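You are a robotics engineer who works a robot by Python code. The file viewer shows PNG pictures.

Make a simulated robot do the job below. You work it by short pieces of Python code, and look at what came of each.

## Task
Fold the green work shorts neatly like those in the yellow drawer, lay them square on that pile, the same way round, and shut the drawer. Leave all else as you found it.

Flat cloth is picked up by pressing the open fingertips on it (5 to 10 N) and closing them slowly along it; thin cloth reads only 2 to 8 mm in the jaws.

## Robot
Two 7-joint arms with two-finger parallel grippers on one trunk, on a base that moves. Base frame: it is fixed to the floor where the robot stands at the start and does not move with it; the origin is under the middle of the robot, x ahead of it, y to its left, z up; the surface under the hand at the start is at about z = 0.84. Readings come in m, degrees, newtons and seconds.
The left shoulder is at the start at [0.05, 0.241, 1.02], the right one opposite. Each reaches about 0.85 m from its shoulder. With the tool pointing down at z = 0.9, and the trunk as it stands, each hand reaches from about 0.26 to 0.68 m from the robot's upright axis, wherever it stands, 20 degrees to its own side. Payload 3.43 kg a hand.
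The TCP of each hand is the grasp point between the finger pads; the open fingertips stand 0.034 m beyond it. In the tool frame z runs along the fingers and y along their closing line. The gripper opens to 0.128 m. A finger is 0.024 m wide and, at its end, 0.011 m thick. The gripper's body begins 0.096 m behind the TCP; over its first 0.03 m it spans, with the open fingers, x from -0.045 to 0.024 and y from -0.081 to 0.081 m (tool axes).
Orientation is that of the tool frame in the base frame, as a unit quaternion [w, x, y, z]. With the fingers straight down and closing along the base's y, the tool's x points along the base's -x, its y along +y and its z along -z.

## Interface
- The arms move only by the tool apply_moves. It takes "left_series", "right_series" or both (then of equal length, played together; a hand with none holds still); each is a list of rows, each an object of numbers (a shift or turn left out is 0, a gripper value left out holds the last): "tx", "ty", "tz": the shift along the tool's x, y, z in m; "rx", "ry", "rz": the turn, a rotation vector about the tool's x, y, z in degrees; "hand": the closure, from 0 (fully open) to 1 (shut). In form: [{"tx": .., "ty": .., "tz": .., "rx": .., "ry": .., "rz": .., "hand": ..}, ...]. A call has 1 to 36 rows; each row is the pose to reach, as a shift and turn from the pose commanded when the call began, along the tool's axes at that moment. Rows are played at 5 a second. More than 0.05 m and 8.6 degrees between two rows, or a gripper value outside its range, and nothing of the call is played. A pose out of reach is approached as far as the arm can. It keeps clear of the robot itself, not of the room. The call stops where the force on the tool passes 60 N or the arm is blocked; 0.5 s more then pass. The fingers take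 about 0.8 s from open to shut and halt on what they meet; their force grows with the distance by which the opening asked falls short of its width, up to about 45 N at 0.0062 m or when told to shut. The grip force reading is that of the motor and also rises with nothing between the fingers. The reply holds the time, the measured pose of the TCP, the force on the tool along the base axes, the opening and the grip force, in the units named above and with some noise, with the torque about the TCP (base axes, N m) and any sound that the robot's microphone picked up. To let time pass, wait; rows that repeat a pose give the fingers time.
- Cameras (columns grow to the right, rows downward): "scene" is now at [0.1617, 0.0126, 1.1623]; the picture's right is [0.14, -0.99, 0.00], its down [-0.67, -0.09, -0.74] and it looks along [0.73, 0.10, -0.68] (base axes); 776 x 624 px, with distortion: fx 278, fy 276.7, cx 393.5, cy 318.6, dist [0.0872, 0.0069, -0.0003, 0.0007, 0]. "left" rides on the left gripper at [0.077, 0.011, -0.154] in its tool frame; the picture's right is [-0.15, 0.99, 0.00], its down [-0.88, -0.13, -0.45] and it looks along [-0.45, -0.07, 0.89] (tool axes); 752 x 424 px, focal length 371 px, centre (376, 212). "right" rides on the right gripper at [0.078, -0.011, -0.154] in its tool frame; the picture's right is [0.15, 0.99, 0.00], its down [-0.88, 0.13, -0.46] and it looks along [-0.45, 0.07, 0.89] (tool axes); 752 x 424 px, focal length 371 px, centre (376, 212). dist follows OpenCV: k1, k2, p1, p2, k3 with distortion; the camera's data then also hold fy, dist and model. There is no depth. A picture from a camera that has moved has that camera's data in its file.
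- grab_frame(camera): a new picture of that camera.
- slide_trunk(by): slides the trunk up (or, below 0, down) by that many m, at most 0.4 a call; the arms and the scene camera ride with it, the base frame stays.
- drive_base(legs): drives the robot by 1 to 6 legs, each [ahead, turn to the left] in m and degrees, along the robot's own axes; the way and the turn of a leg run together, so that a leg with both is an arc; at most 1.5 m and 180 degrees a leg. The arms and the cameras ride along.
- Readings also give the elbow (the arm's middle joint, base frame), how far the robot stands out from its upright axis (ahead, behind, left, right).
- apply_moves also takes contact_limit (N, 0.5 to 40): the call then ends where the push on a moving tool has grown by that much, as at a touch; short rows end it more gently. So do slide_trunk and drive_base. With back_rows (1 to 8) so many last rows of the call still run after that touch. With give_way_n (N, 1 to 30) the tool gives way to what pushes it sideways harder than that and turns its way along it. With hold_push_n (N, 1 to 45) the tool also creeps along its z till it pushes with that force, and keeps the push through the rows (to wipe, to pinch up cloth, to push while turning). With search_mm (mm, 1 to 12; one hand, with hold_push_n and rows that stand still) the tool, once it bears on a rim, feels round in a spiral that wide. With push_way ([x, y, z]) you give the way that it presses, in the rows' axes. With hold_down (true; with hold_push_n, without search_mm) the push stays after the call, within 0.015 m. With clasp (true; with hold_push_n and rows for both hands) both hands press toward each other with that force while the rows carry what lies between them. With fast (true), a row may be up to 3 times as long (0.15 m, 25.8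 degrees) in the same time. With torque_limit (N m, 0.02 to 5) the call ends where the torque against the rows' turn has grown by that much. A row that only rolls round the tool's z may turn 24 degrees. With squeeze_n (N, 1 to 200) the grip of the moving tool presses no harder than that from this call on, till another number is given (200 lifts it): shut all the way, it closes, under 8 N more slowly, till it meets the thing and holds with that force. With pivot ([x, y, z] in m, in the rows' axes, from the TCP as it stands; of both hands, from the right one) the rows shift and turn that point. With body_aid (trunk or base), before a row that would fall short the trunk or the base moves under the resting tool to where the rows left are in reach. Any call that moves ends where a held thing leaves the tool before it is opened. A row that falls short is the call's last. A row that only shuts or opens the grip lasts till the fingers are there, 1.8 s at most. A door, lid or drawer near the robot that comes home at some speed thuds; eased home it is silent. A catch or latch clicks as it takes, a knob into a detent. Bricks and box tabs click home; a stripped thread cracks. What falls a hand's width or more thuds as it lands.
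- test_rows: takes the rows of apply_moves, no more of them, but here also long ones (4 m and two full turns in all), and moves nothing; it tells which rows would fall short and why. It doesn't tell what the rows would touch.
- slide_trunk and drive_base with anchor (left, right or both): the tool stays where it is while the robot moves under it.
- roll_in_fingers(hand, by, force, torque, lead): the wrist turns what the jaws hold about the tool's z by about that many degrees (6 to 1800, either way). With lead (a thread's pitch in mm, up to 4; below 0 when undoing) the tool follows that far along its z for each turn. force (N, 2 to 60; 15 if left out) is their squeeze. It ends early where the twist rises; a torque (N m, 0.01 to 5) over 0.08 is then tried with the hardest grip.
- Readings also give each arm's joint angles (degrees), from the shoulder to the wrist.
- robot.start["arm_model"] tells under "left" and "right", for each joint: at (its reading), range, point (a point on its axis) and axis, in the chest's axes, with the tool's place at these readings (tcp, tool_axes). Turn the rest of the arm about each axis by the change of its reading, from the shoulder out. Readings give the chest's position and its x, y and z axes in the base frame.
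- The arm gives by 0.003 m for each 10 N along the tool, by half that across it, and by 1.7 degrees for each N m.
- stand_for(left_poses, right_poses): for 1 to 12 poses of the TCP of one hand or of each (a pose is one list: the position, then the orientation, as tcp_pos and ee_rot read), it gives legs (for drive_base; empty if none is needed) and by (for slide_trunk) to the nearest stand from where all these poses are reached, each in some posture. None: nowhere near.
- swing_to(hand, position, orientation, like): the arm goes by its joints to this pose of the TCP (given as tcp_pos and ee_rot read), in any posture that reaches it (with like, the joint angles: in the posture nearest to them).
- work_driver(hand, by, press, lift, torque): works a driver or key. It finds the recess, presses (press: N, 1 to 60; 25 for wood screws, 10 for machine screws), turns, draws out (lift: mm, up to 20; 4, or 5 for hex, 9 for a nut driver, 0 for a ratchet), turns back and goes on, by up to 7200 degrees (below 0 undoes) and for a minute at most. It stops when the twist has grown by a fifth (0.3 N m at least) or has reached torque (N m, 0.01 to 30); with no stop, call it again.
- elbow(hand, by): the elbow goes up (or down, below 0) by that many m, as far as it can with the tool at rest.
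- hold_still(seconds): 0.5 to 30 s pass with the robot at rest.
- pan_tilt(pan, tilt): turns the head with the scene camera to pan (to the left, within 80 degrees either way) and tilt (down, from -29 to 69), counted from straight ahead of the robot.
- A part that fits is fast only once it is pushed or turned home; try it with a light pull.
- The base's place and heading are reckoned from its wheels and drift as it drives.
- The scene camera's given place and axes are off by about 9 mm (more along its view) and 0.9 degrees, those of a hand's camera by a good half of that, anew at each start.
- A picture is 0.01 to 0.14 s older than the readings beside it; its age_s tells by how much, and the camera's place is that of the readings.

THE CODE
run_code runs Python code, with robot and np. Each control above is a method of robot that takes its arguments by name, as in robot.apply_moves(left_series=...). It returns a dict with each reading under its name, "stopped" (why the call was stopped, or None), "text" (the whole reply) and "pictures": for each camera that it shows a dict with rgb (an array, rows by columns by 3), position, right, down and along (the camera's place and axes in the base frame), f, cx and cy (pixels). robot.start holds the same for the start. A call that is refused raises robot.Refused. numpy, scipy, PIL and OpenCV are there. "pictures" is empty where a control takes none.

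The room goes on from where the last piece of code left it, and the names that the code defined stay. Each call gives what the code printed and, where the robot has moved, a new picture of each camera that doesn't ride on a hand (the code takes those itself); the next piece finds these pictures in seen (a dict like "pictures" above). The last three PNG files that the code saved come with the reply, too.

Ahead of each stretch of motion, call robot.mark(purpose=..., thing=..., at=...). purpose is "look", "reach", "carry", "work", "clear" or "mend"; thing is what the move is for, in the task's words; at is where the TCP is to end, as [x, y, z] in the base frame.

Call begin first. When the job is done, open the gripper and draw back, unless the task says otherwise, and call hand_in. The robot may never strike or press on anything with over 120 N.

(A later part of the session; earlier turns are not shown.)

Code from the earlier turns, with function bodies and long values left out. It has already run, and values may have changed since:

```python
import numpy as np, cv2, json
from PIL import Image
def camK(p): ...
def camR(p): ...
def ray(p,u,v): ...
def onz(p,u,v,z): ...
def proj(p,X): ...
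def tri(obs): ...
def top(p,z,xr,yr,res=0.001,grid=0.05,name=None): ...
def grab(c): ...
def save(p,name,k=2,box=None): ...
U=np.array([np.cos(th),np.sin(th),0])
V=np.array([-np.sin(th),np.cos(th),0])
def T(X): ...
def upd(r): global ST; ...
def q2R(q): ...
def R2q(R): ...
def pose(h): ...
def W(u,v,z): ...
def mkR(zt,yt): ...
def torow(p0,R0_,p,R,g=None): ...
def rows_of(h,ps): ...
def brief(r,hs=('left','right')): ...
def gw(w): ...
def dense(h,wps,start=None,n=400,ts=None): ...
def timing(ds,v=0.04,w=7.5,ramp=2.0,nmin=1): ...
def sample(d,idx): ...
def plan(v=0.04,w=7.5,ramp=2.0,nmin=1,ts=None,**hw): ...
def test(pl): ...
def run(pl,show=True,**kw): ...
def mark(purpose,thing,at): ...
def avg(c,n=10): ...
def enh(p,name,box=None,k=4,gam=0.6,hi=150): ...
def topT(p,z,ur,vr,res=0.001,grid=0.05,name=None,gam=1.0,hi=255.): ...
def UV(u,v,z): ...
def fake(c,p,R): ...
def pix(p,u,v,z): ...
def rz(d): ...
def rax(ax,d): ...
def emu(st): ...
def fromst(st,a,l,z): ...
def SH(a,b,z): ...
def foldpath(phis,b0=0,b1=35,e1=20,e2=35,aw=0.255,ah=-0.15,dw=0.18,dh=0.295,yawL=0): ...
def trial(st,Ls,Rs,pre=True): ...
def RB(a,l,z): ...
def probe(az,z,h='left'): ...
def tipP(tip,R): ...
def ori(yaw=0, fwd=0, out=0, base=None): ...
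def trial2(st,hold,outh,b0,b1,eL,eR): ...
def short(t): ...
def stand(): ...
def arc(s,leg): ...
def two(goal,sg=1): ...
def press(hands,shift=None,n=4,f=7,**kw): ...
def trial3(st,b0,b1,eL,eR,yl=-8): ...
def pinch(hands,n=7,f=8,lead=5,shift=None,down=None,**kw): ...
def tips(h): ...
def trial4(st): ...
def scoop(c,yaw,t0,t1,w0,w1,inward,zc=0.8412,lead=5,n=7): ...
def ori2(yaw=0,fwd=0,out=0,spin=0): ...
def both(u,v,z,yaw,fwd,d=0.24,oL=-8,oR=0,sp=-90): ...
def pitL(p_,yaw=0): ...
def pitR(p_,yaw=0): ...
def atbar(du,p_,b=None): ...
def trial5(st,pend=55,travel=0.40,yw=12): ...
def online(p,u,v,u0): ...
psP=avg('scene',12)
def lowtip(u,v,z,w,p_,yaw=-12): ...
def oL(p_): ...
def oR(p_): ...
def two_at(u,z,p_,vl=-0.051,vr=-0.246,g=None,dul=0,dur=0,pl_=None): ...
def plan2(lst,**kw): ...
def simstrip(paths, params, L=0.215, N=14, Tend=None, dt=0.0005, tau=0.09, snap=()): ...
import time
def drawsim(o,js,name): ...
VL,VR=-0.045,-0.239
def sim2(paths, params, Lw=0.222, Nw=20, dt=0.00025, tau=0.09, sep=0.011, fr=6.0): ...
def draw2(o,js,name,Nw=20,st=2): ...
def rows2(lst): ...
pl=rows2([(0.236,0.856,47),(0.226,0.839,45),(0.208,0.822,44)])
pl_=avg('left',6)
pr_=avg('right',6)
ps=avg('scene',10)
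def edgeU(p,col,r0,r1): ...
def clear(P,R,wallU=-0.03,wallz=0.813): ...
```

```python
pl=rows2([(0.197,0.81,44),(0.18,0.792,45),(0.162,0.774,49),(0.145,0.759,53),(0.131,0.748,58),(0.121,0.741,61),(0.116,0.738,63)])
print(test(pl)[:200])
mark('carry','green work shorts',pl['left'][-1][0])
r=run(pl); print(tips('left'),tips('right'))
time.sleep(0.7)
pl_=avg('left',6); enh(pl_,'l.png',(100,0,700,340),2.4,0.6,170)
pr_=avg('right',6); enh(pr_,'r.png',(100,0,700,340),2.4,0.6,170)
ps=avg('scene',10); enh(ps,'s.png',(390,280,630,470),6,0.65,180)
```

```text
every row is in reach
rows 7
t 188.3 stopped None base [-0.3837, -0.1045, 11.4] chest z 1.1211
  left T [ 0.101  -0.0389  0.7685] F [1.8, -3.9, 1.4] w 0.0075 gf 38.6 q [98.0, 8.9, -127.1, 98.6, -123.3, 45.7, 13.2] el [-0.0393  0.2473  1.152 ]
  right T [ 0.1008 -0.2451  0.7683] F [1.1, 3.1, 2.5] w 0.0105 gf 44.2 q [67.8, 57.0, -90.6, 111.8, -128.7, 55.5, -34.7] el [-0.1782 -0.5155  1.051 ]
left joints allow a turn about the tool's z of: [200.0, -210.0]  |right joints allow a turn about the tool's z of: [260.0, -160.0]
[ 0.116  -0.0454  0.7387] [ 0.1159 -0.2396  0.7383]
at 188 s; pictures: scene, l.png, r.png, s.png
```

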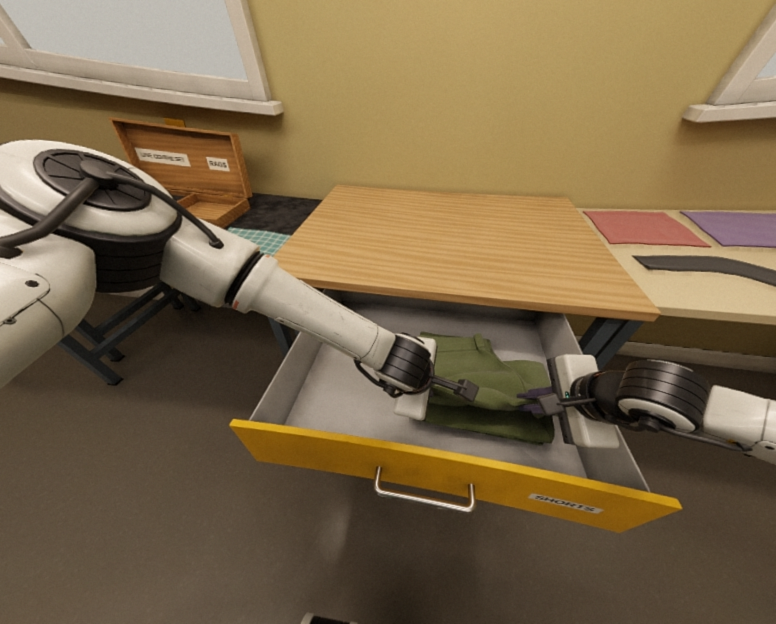

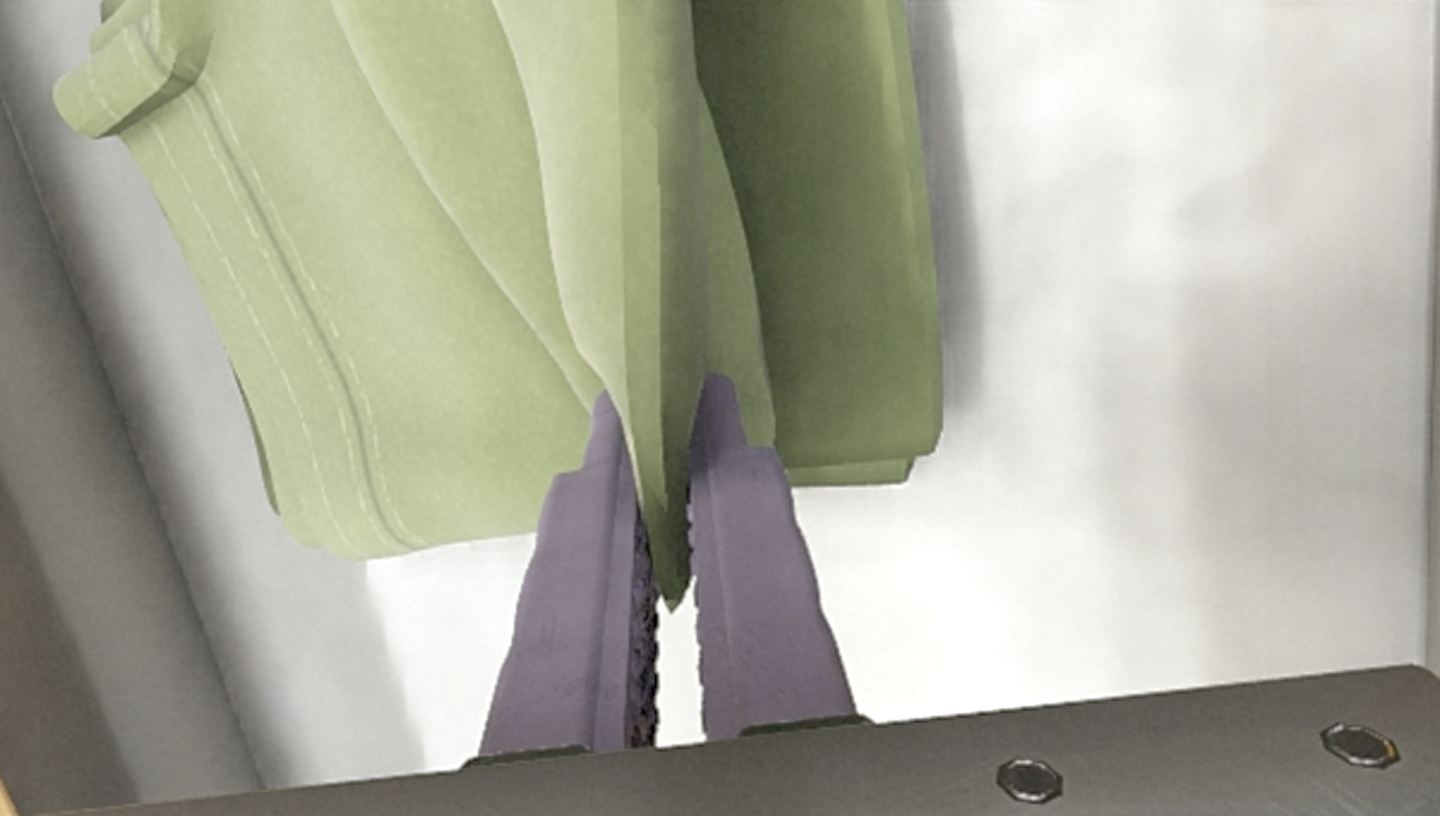

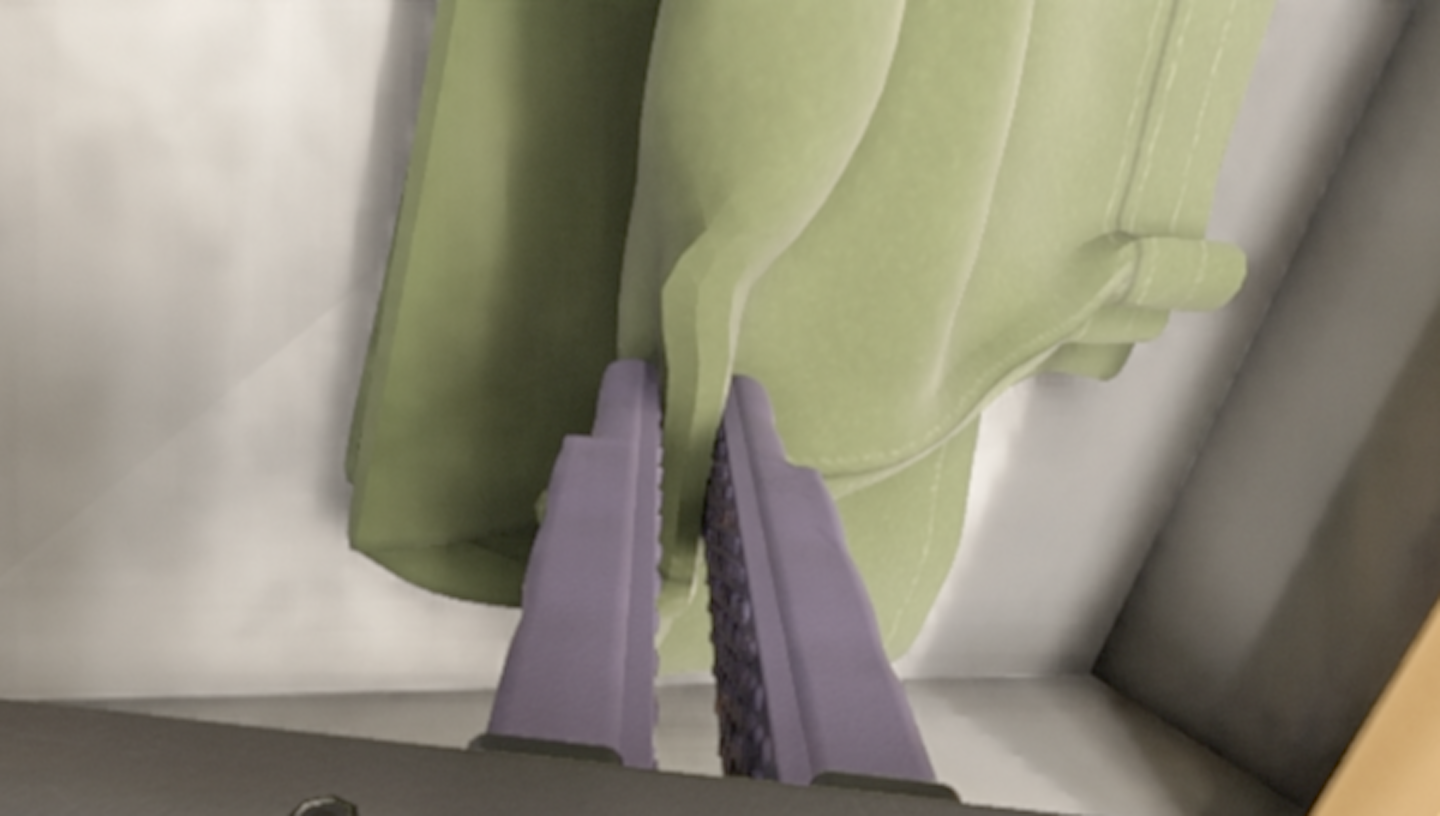

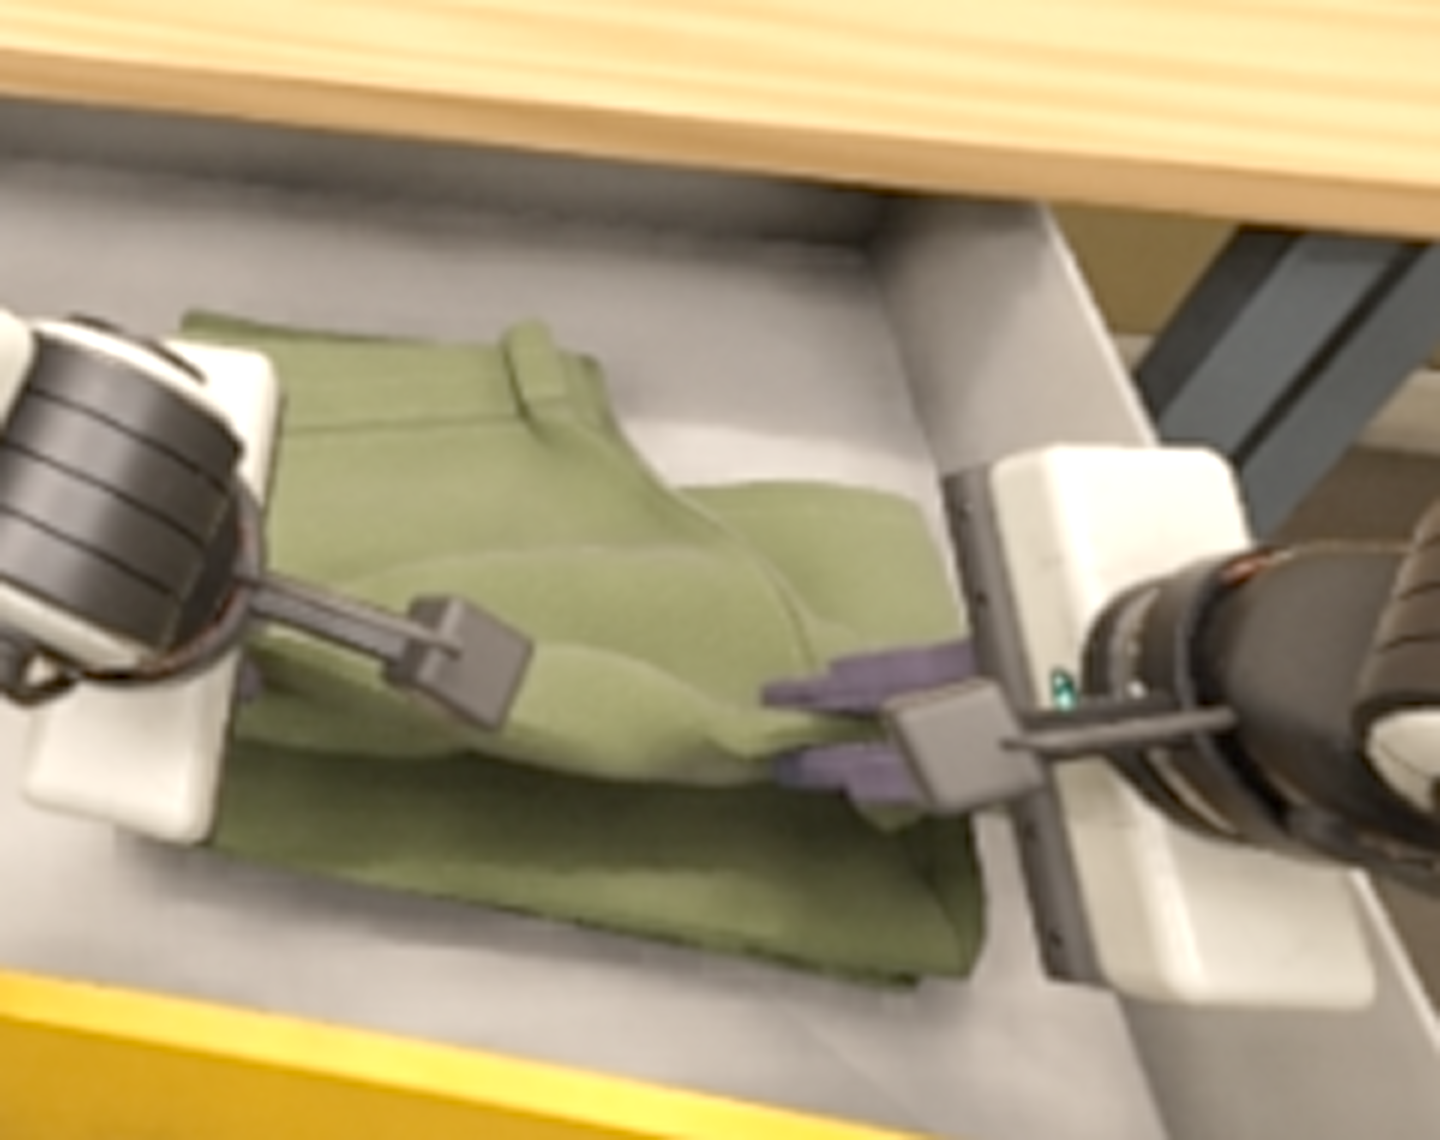

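```python
a=topT(pl_,0.712,(0.0,0.40),(-0.37,0.06),0.0007,0.05,None,0.6,170)
b=topT(pr_,0.712,(0.0,0.40),(-0.37,0.06),0.0007,0.05,None,0.6,170)
c=topT(ps,0.715,(0.0,0.40),(-0.37,0.06),0.0007,0.05,None,0.6,170)
d=topT(psP,0.703,(0.0,0.40),(-0.37,0.06),0.0007,0.05,None,0.6,170)
Image.fromarray(np.vstack([np.hstack([a,b]),np.hstack([c,d])])).save('top.png')
Lp=lambda u,v:(pl_,100+u/2.4,v/2.4); Rp=lambda u,v:(pr_,100+u/2.4,v/2.4); Sp=lambda u,v:(ps,390+u/6,280+v/6)
for n,o_ in (('curl base',[Lp(160,100),Rp(1120,237),Sp(520,412)]),('curl tip',[Lp(105,133),Rp(1208,240),Sp(505,345)]),('pile FR',[Rp(352,547),Sp(968,975)]),('pile RL',[Lp(278,515),Sp(187,312)]),('pile RR',[Rp(1113,378),Sp(597,358)]),('hem outer',[Rp(900,662),Sp(920,505)])):
    X,e=tri(o_); print(n,T(X),np.round(e,4))
X,e=tri([Lp(935,452),(psP,390+160/6,230+1135/6)]); print('pile FL',T(X),e)
```

```text
curl base [ 0.2569 -0.1594  0.7305] [0.0024 0.0013 0.002 ]
curl tip [ 0.2831 -0.1542  0.7387] [0.003  0.0011 0.002 ]
pile FR [ 0.0713 -0.301   0.6686] [0.0005 0.0005]
pile RL [ 0.3422 -0.0185  0.6845] [0.0016 0.0016]
pile RR [ 0.3094 -0.1999  0.7119] [0.0004 0.0004]
hem outer [ 0.2095 -0.2933  0.7504] [0.0014 0.0014]
pile FL [ 0.0691 -0.0228  0.6876] [0.00017034232656725387, 0.00017034232656722755]
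at 188 s; pictures: top.png
```

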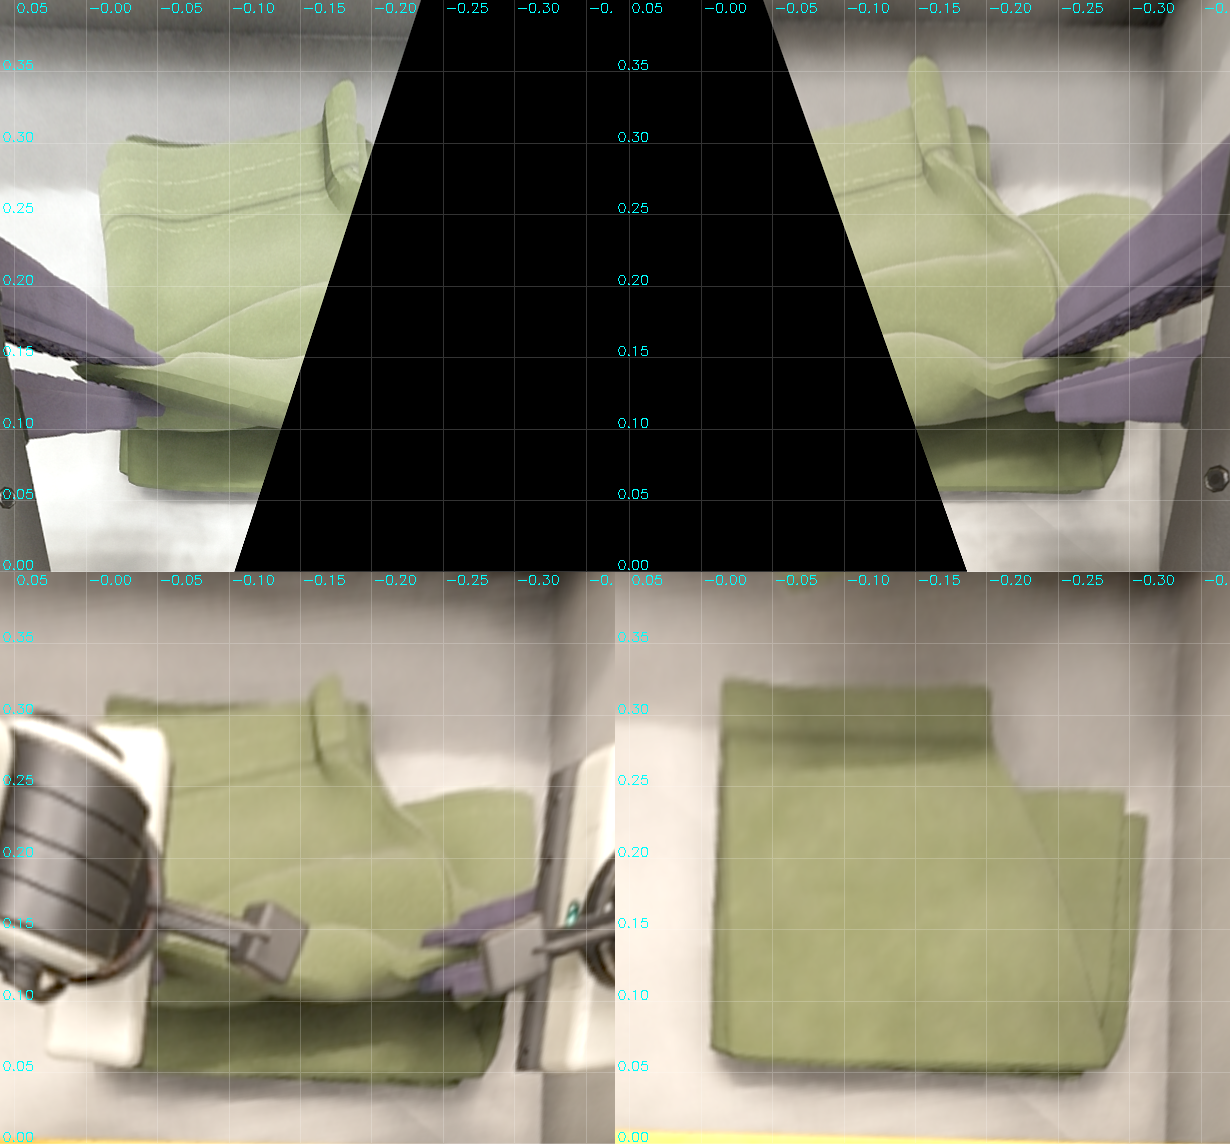

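```python
def lr(ul,zl,pl0,ur,zr,pr0,g=1.0):
    return (*tipP(W(ul,VL,zl),oL(pl0)),g),(*tipP(W(ur,VR,zr),oR(pr0)),g)
e_=lr(0.127,0.721,63,0.116,0.725,65)
print(clear(*e_[0][:2],-0.035),clear(*e_[1][:2],-0.035))
pl=plan2([e_],v=0.008,ramp=1.0); print(test(pl)[:100])
mark('carry','green work shorts',e_[0][0])
plA,prA,psA=pl_,pr_,ps
r=run(pl); print(tips('left'),tips('right'))
pl_=avg('left',6); pr_=avg('right',6); ps=avg('scene',10)
ims=[topT(p,0.703,(0.0,0.40),(-0.37,0.06),0.0007,0.05,None,0.6,170) for p in (plA,prA,pl_,pr_)]
Image.fromarray(np.vstack([np.hstack(ims[:2]),np.hstack(ims[2:])])).save('top.png')
enh(ps,'s.png',(390,280,630,470),6,0.65,180)
```

```text
(np.float64(0.017), np.float64(-0.05), np.float64(0.792)) (np.float64(0.015), np.float64(-0.326), np.float64(0.804))
every row is in reach
rows 4
t 189.5 stopped None base [-0.3837, -0.1045, 11.4] chest z 1.1285
  left T [ 0.1116 -0.0382  0.7525] F [-0.7, -3.5, 5.6] w 0.0075 gf 38.5 q [92.3, 10.0, -124.9, 93.9, -125.0, 45.2, 8.3] el [-0.0392  0.2524  1.13  ]
  right T [ 0.1019 -0.2449  0.7548] F [1.3, 3.4, 3.8] w 0.0105 gf 44.0 q [66.9, 54.7, -91.3, 107.7, -126.5, 55.0, -36.5] el [-0.1705 -0.5079  1.051 ]
left joints allow a turn about the tool's z of: [200.0, -220.0]  |right joints allow a turn about the tool's z of: [260.0, -160.0]
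[ 0.1264 -0.0451  0.7227] [ 0.1155 -0.2397  0.7241]
at 190 s; pictures: scene, top.png, s.png
```

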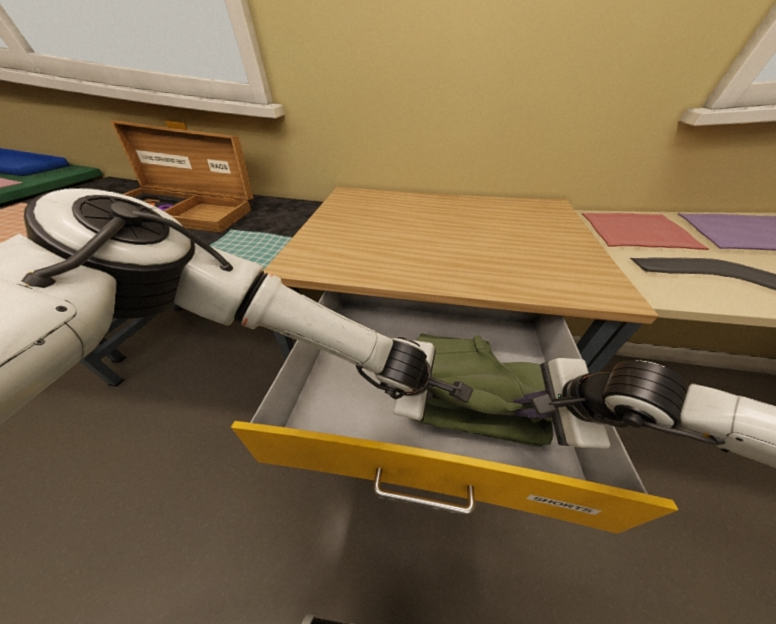

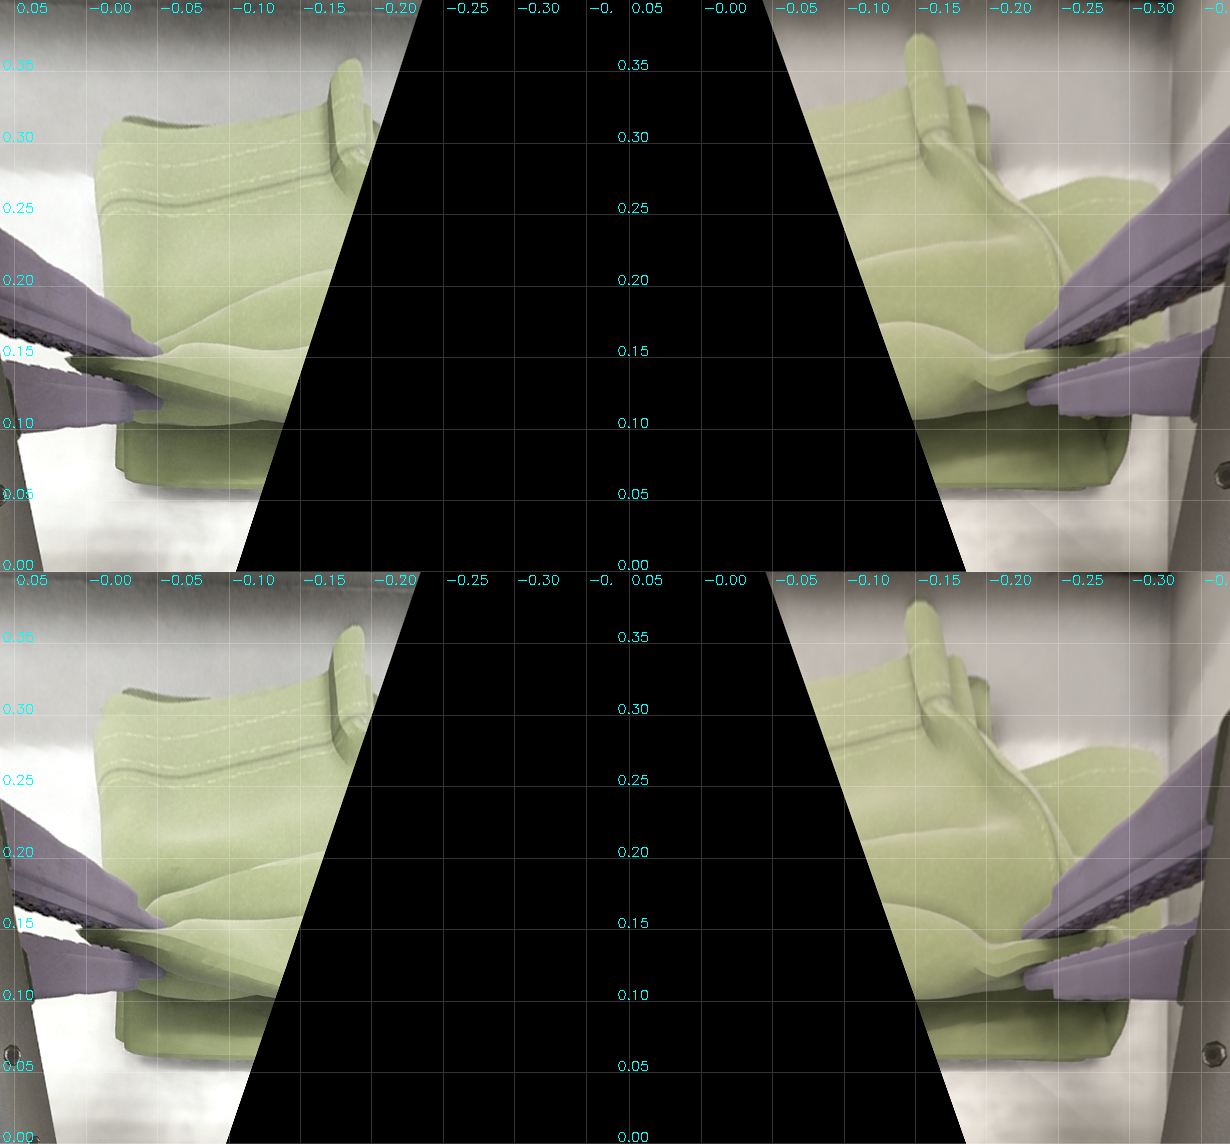

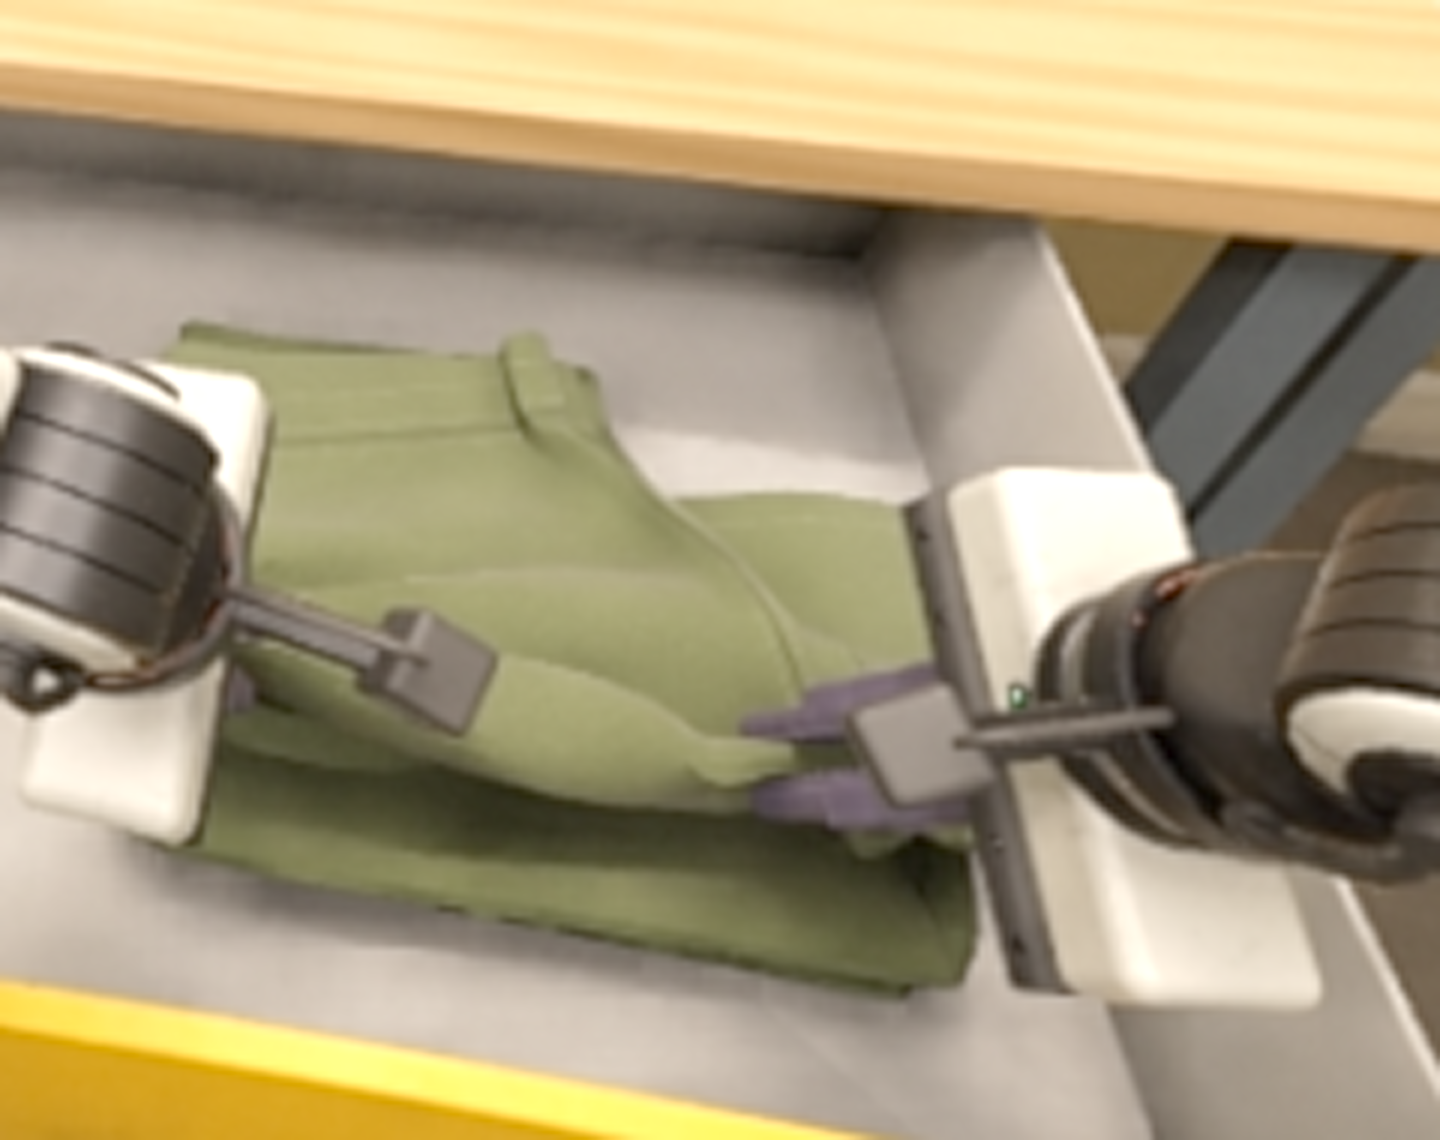

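```python
def sim3(P,params,N=14,dt=6e-4,T0=0.7,Tx=0.3,rec=0.05):
    # P: (npath,nrow,3); params (c,mu,damp,L,tau,fr)
    P=np.asarray(P,float); npth,nr,_=P.shape; pi_=np.repeat(np.arange(npth),len(params)); pr=np.tile(np.array(params,float),(npth,1))
    c,mu,dm,L,tau,fr=[pr[:,i:i+1] for i in range(6)]; l=L/N; g=9.81; m=l; kb=g*c**3/l; ks=100/l
    h=P[pi_,0].copy(); x=np.zeros((len(pi_),N+2),complex)
    th=np.radians(h[:,2:3])+(np.pi/2-np.radians(h[:,2:3]))*(1-np.exp(-(np.arange(N)+0.5)*l/np.sqrt(c**3/L)))
    x[:,1]=h[:,0]+1j*h[:,1]; x[:,2:]=x[:,1:2]+np.cumsum(l*np.exp(-1j*th),1); v=np.zeros_like(x); out=[]; a_old=None; z=0
    for k in range(int((T0+(nr-1)*0.2+Tx)/dt)):
        t=k*dt-T0; s=np.clip(t/0.2,0,nr-1-1e-9); i=int(s)
        h+=(P[pi_,i]*(1-(s-i))+P[pi_,i+1]*(s-i)-h)*dt/tau
        x[:,1]=h[:,0]+1j*h[:,1]; x[:,0]=x[:,1]-l[:,0]*np.exp(-1j*np.radians(h[:,2]))
        d=np.diff(x,axis=1); ln=abs(d); e=d/ln
        f=(ks*(ln-l)+1.5*(np.diff(v,axis=1)*e.conj()).real)*e
        F=np.zeros_like(x); F[:,:-1]+=f; F[:,1:]-=f
        a=np.angle(e[:,1:]*e[:,:-1].conj()); da=0 if a_old is None else a-a_old; a_old=a; z=np.clip(z+da,-fr*l,fr*l)*(t>0)
        M=kb*(a+z+0.001*da/dt); n=1j*e/ln
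        F[:,2:]-=M*n[:,1:]; F[:,1:-1]+=M*(n[:,1:]+n[:,:-1]); F[:,:-2]-=M*n[:,:-1]
        F-=1j*m*g+m*v*(dm if t>0 else 12)
        # pile (rounded rear edge), floor
        q=x-(np.minimum(x.real,0.327)+0.678j); dq=abs(q); nn=q/dq; pen=np.maximum(0.015-dq,0)
        low=x.imag<0.670; nn=np.where(low&(pen<=0),1j,nn); pen=np.where(low&(pen<=0),0.670-x.imag,pen)
        vl=v*nn.conj(); Nf=np.maximum(m*(2e5*pen-300*vl.real*(pen>0)),0)
        F+=(Nf+1j*np.clip(-(vl.imag*m/dt*0.7+(F*nn.conj()).imag),-mu*Nf,mu*Nf))*nn
        q=x-(np.maximum(x.real,0.3455)+0.8275j); dq=abs(q); F+=m*2e4*np.maximum(0.0295-dq,0)*q/dq
        F-=m*1e5*np.maximum(x.real-0.415,0)*(x.imag<0.8)
        v+=F/m*dt; x[:,2:]+=v[:,2:]*dt; v[:,:2]=0
        if t>=0 and k%int(round(rec/dt))==0: out.append(x.copy())
    return np.array(out).reshape(len(out),npth,len(params),N+2)
prm=[(0.033,1.1,1.0,0.222,0.09,2),(0.033,1.1,3.0,0.222,0.12,4),(0.033,1.1,2.0,0.20,0.06,2),(0.043,1.1,2.0,0.222,0.09,3),(0.043,1.1,2.0,0.20,0.12,3),(0.055,1.1,1.0,0.222,0.06,2),(0.055,1.1,3.0,0.222,0.12,4),(0.055,0.8,2.0,0.20,0.09,2)]
# what I did before, as a check of the model
old=[(0.307,0.936,56),(0.28,0.92,56),(0.25,0.897,54),(0.24,0.872,50),(0.24,0.872,50),(0.236,0.856,47),(0.226,0.839,45),(0.208,0.822,44),(0.197,0.81,44),(0.18,0.792,45),(0.162,0.774,49),(0.145,0.759,53),(0.131,0.748,58),(0.121,0.741,61),(0.116,0.738,63),(0.121,0.723,64)]
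o=sim3([old],prm); print(np.round(o[0,0,:,-1],3)); print(np.round(o[12,0,:,-1].real,3),np.round(o[-1,0,:,-1].real,3))
def mkpath(q):
    u0,z0,u1,z1,u2,z2,u3,z3,u4,z4=q
    return [(u0,z0,52),(u1,z1,52),(u2,z2,52),(u3,z3,52),(u4,z4,52),(0.245,0.85,50),(0.232,0.825,47)]
def score(o):
    end=o[-1,:,:,-1].real; touch=np.maximum.accumulate(o[:,:,:,-1].imag<0.696,0)
    belly=((o.real[...,6:].max(-1)-o[...,-1].real)*touch).max(0)
    return end,belly,(np.minimum(end,0.352)-1.5*belly)
rng=np.random.default_rng(0)
mu_=np.array([0.215,0.94,0.255,0.945,0.30,0.945,0.29,0.915,0.26,0.88]); sg=np.array([0.015,0.01]*5)
t_=time.time()
for it in range(7):
    Q=mu_+sg*rng.standard_normal((400,10)); Q[:,1]=np.maximum(Q[:,1],0.925); Q[:,0::2]=np.minimum(Q[:,0::2],0.31)
    Ps=np.array([mkpath(q) for q in Q]); ok=np.linalg.norm(np.diff(Ps[:,:,:2],axis=1),axis=2).max(1)<0.0485
    Q,Ps=Q[ok][:50],Ps[ok][:50]
    o=sim3(Ps,prm); end,belly,sc=score(o); s_=0.6*sc.min(1)+0.4*sc.mean(1); b=np.argsort(-s_)[:10]
    mu_=Q[b].mean(0); sg=0.6*sg+0.4*Q[b].std(0); print(it,len(Q),round(s_[b[0]],4),np.round(end[b[0]],3),np.round(belly[b[0]]*1000),round(time.time()-t_))
print(np.round(mu_,3),np.round(Q[b[0]],3))
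```

```text
[0.311+0.711j 0.311+0.711j 0.312+0.734j 0.315+0.712j 0.316+0.734j
 0.316+0.712j 0.316+0.712j 0.316+0.735j]
[0.302 0.303 0.259 0.304 0.257 0.307 0.309 0.263] [0.302 0.303 0.259 0.304 0.258 0.308 0.31  0.265]
0 41 0.3183 [0.348 0.32  0.316 0.341 0.312 0.361 0.328 0.311] [0. 0. 0. 0. 0. 0. 0. 0.] 2
1 50 0.3179 [0.356 0.355 0.321 0.361 0.317 0.362 0.363 0.305] [0. 0. 0. 0. 0. 0. 0. 0.] 4
2 50 0.3258 [0.357 0.348 0.328 0.356 0.318 0.361 0.362 0.316] [0. 0. 0. 0. 0. 0. 0. 0.] 5
3 50 0.3249 [0.352 0.318 0.319 0.361 0.324 0.362 0.341 0.319] [0. 0. 0. 0. 0. 0. 0. 0.] 7
4 50 0.3252 [0.36  0.335 0.339 0.359 0.323 0.362 0.338 0.324] [ 0. 12.  0.  0.  0.  0.  0.  0.] 9
5 50 0.3256 [0.358 0.345 0.33  0.361 0.322 0.362 0.361 0.316] [0. 0. 0. 0. 0. 0. 0. 0.] 11
6 50 0.3283 [0.359 0.324 0.33  0.362 0.323 0.362 0.362 0.322] [0. 0. 0. 0. 0. 0. 0. 0.] 13
[0.223 0.944 0.258 0.939 0.301 0.943 0.286 0.906 0.28  0.866] [0.225 0.946 0.256 0.933 0.303 0.936 0.287 0.908 0.275 0.866]
at 190 s; pictures: none, as the robot has not moved
```

```python
up=[two_at(0.165,0.80,56,VL,VR),two_at(0.225,0.885,52,VL,VR),two_at(0.235,0.942,52,VL,VR)]
pl=plan2(up,v=0.024,ramp=3.0); print(test(pl)[:200])
mark('mend','green work shorts',up[-1][0][0])
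r=run(pl); print(tips('left'),tips('right'))
fr=[]
for i in range(40):
    q=robot.grab_frame(camera='scene'); fr.append((q['taken'],q['text'],q['pictures']['scene']))
print(fr[0][:2],fr[1][:2],fr[-1][:2],[k for k in fr[0][2]])
Image.fromarray(np.hstack([f[2]['rgb'][300:390,455:470] for f in fr])).resize((1800,720),Image.BICUBIC).save('strip.png')
ps=avg('scene',8); enh(ps,'s.png',(390,220,630,460),5,0.7,200)
```

```text
every row is in reach
rows 14
t 192.7 stopped None base [-0.3837, -0.1045, 11.4] chest z 1.1284
  left T [ 0.2171 -0.039   0.9644] F [0.6, -1.0, -2.0] w 0.0075 gf 38.8 q [111.4, 11.7, -115.2, 85.4, -102.5, 51.0, -15.4] el [-0.058   0.2604  1.233 ]
  right T [ 0.2154 -0.2438  0.9674] F [-0.2, 3.4, -2.5] w 0.0104 gf 43.9 q [86.5, 49.9, -80.7, 99.2, -113.3, 65.9, -48.0] el [-0.1354 -0.4917  1.119 ]
left joints allow a turn about the tool's z of: [150.0, -230.0]  |right joints allow a turn about the tool's z of: [260.0, -130.0]
[ 0.2371 -0.0454  0.9376] [ 0.2355 -0.2385  0.9405]
('', 'taken') ('', 'taken') ('', 'taken') ['position', 'right', 'down', 'along', 'f', 'cx', 'cy', 'fy', 'dist', 'model', 'age_s', 'rgb']
at 195 s; pictures: scene, strip.png, s.png
```

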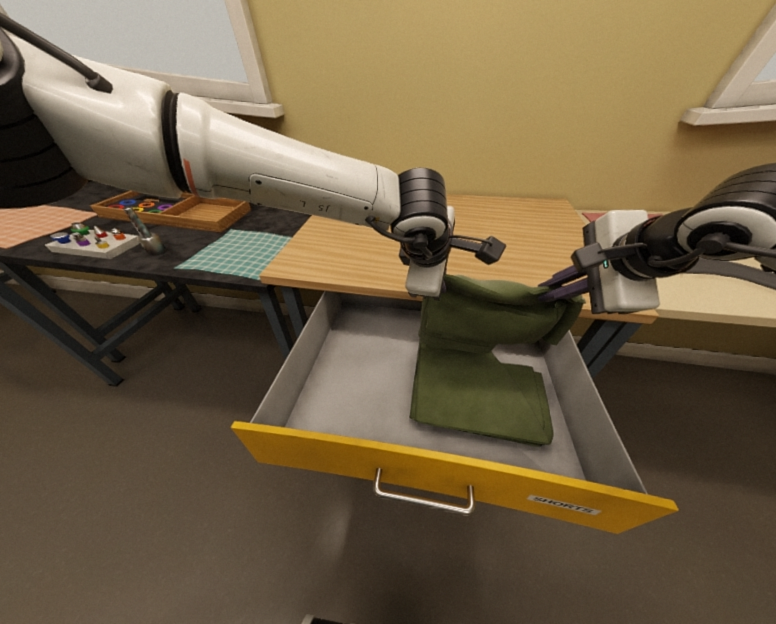

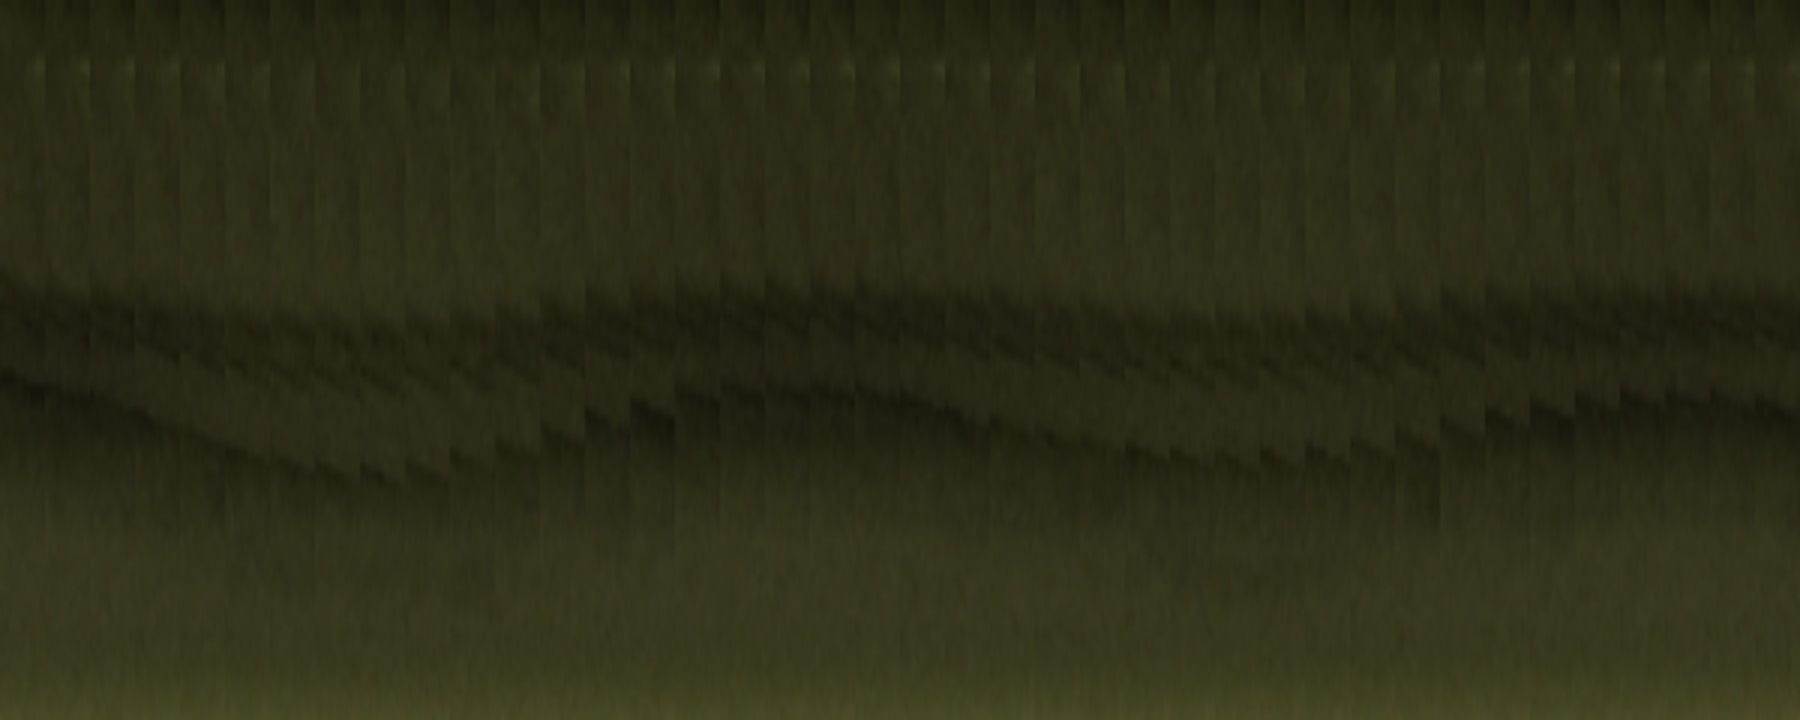

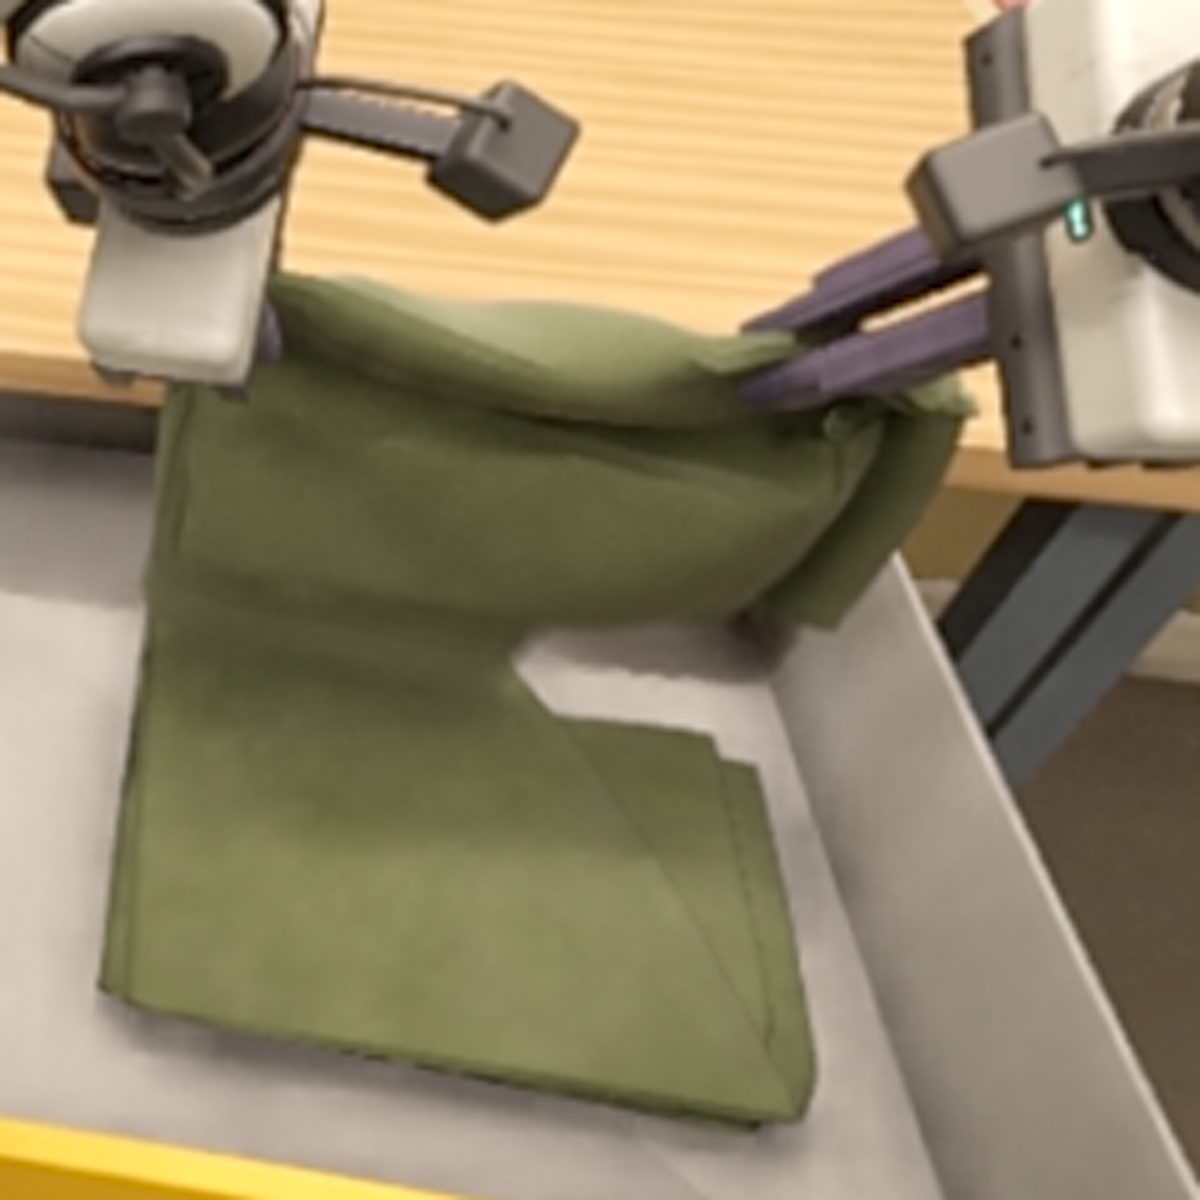

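```python
print([f[2]['age_s'] for f in fr[:12]])
q=robot.test_rows(left_series=[{'tz':0.0}]); print({k:v for k,v in q.items() if k!='pictures'})
t_=time.time(); fr2=[grab('scene') for i in range(25)]; print('wall per frame',(time.time()-t_)/25)
Image.fromarray(np.hstack([f['rgb'][320:370,455:470]*3 for f in fr2])).resize((1500,500),Image.BICUBIC).save('strip.png')
# model periods
for c in (0.025,0.033,0.043,0.055):
    o=sim3([[(0.2,1.2,52),(0.22,1.2,52)]],[(c,1,0.9,0.222,0.09,0)],Tx=2.5,rec=0.012)
    y=o[40:,0,0,-1].real; y=y-y.mean(); zc=np.where((y[:-1]<0)&(y[1:]>=0))[0]; print(c,np.diff(zc)*0.012)
```

```text
[0.04, 0.023, 0.053, 0.027, 0.034, 0.05, 0.047, 0.054, 0.037, 0.044, 0.051, 0.024]
{'stopped': None, 'text': 'every row is in reach', 'every row is in reach': ''}
wall per frame 0.5252446269989014
0.025 [0.84]
0.033 [0.792]
0.043 [0.744]
0.055 [0.756 0.768]
at 196 s; pictures: scene, strip.png
```

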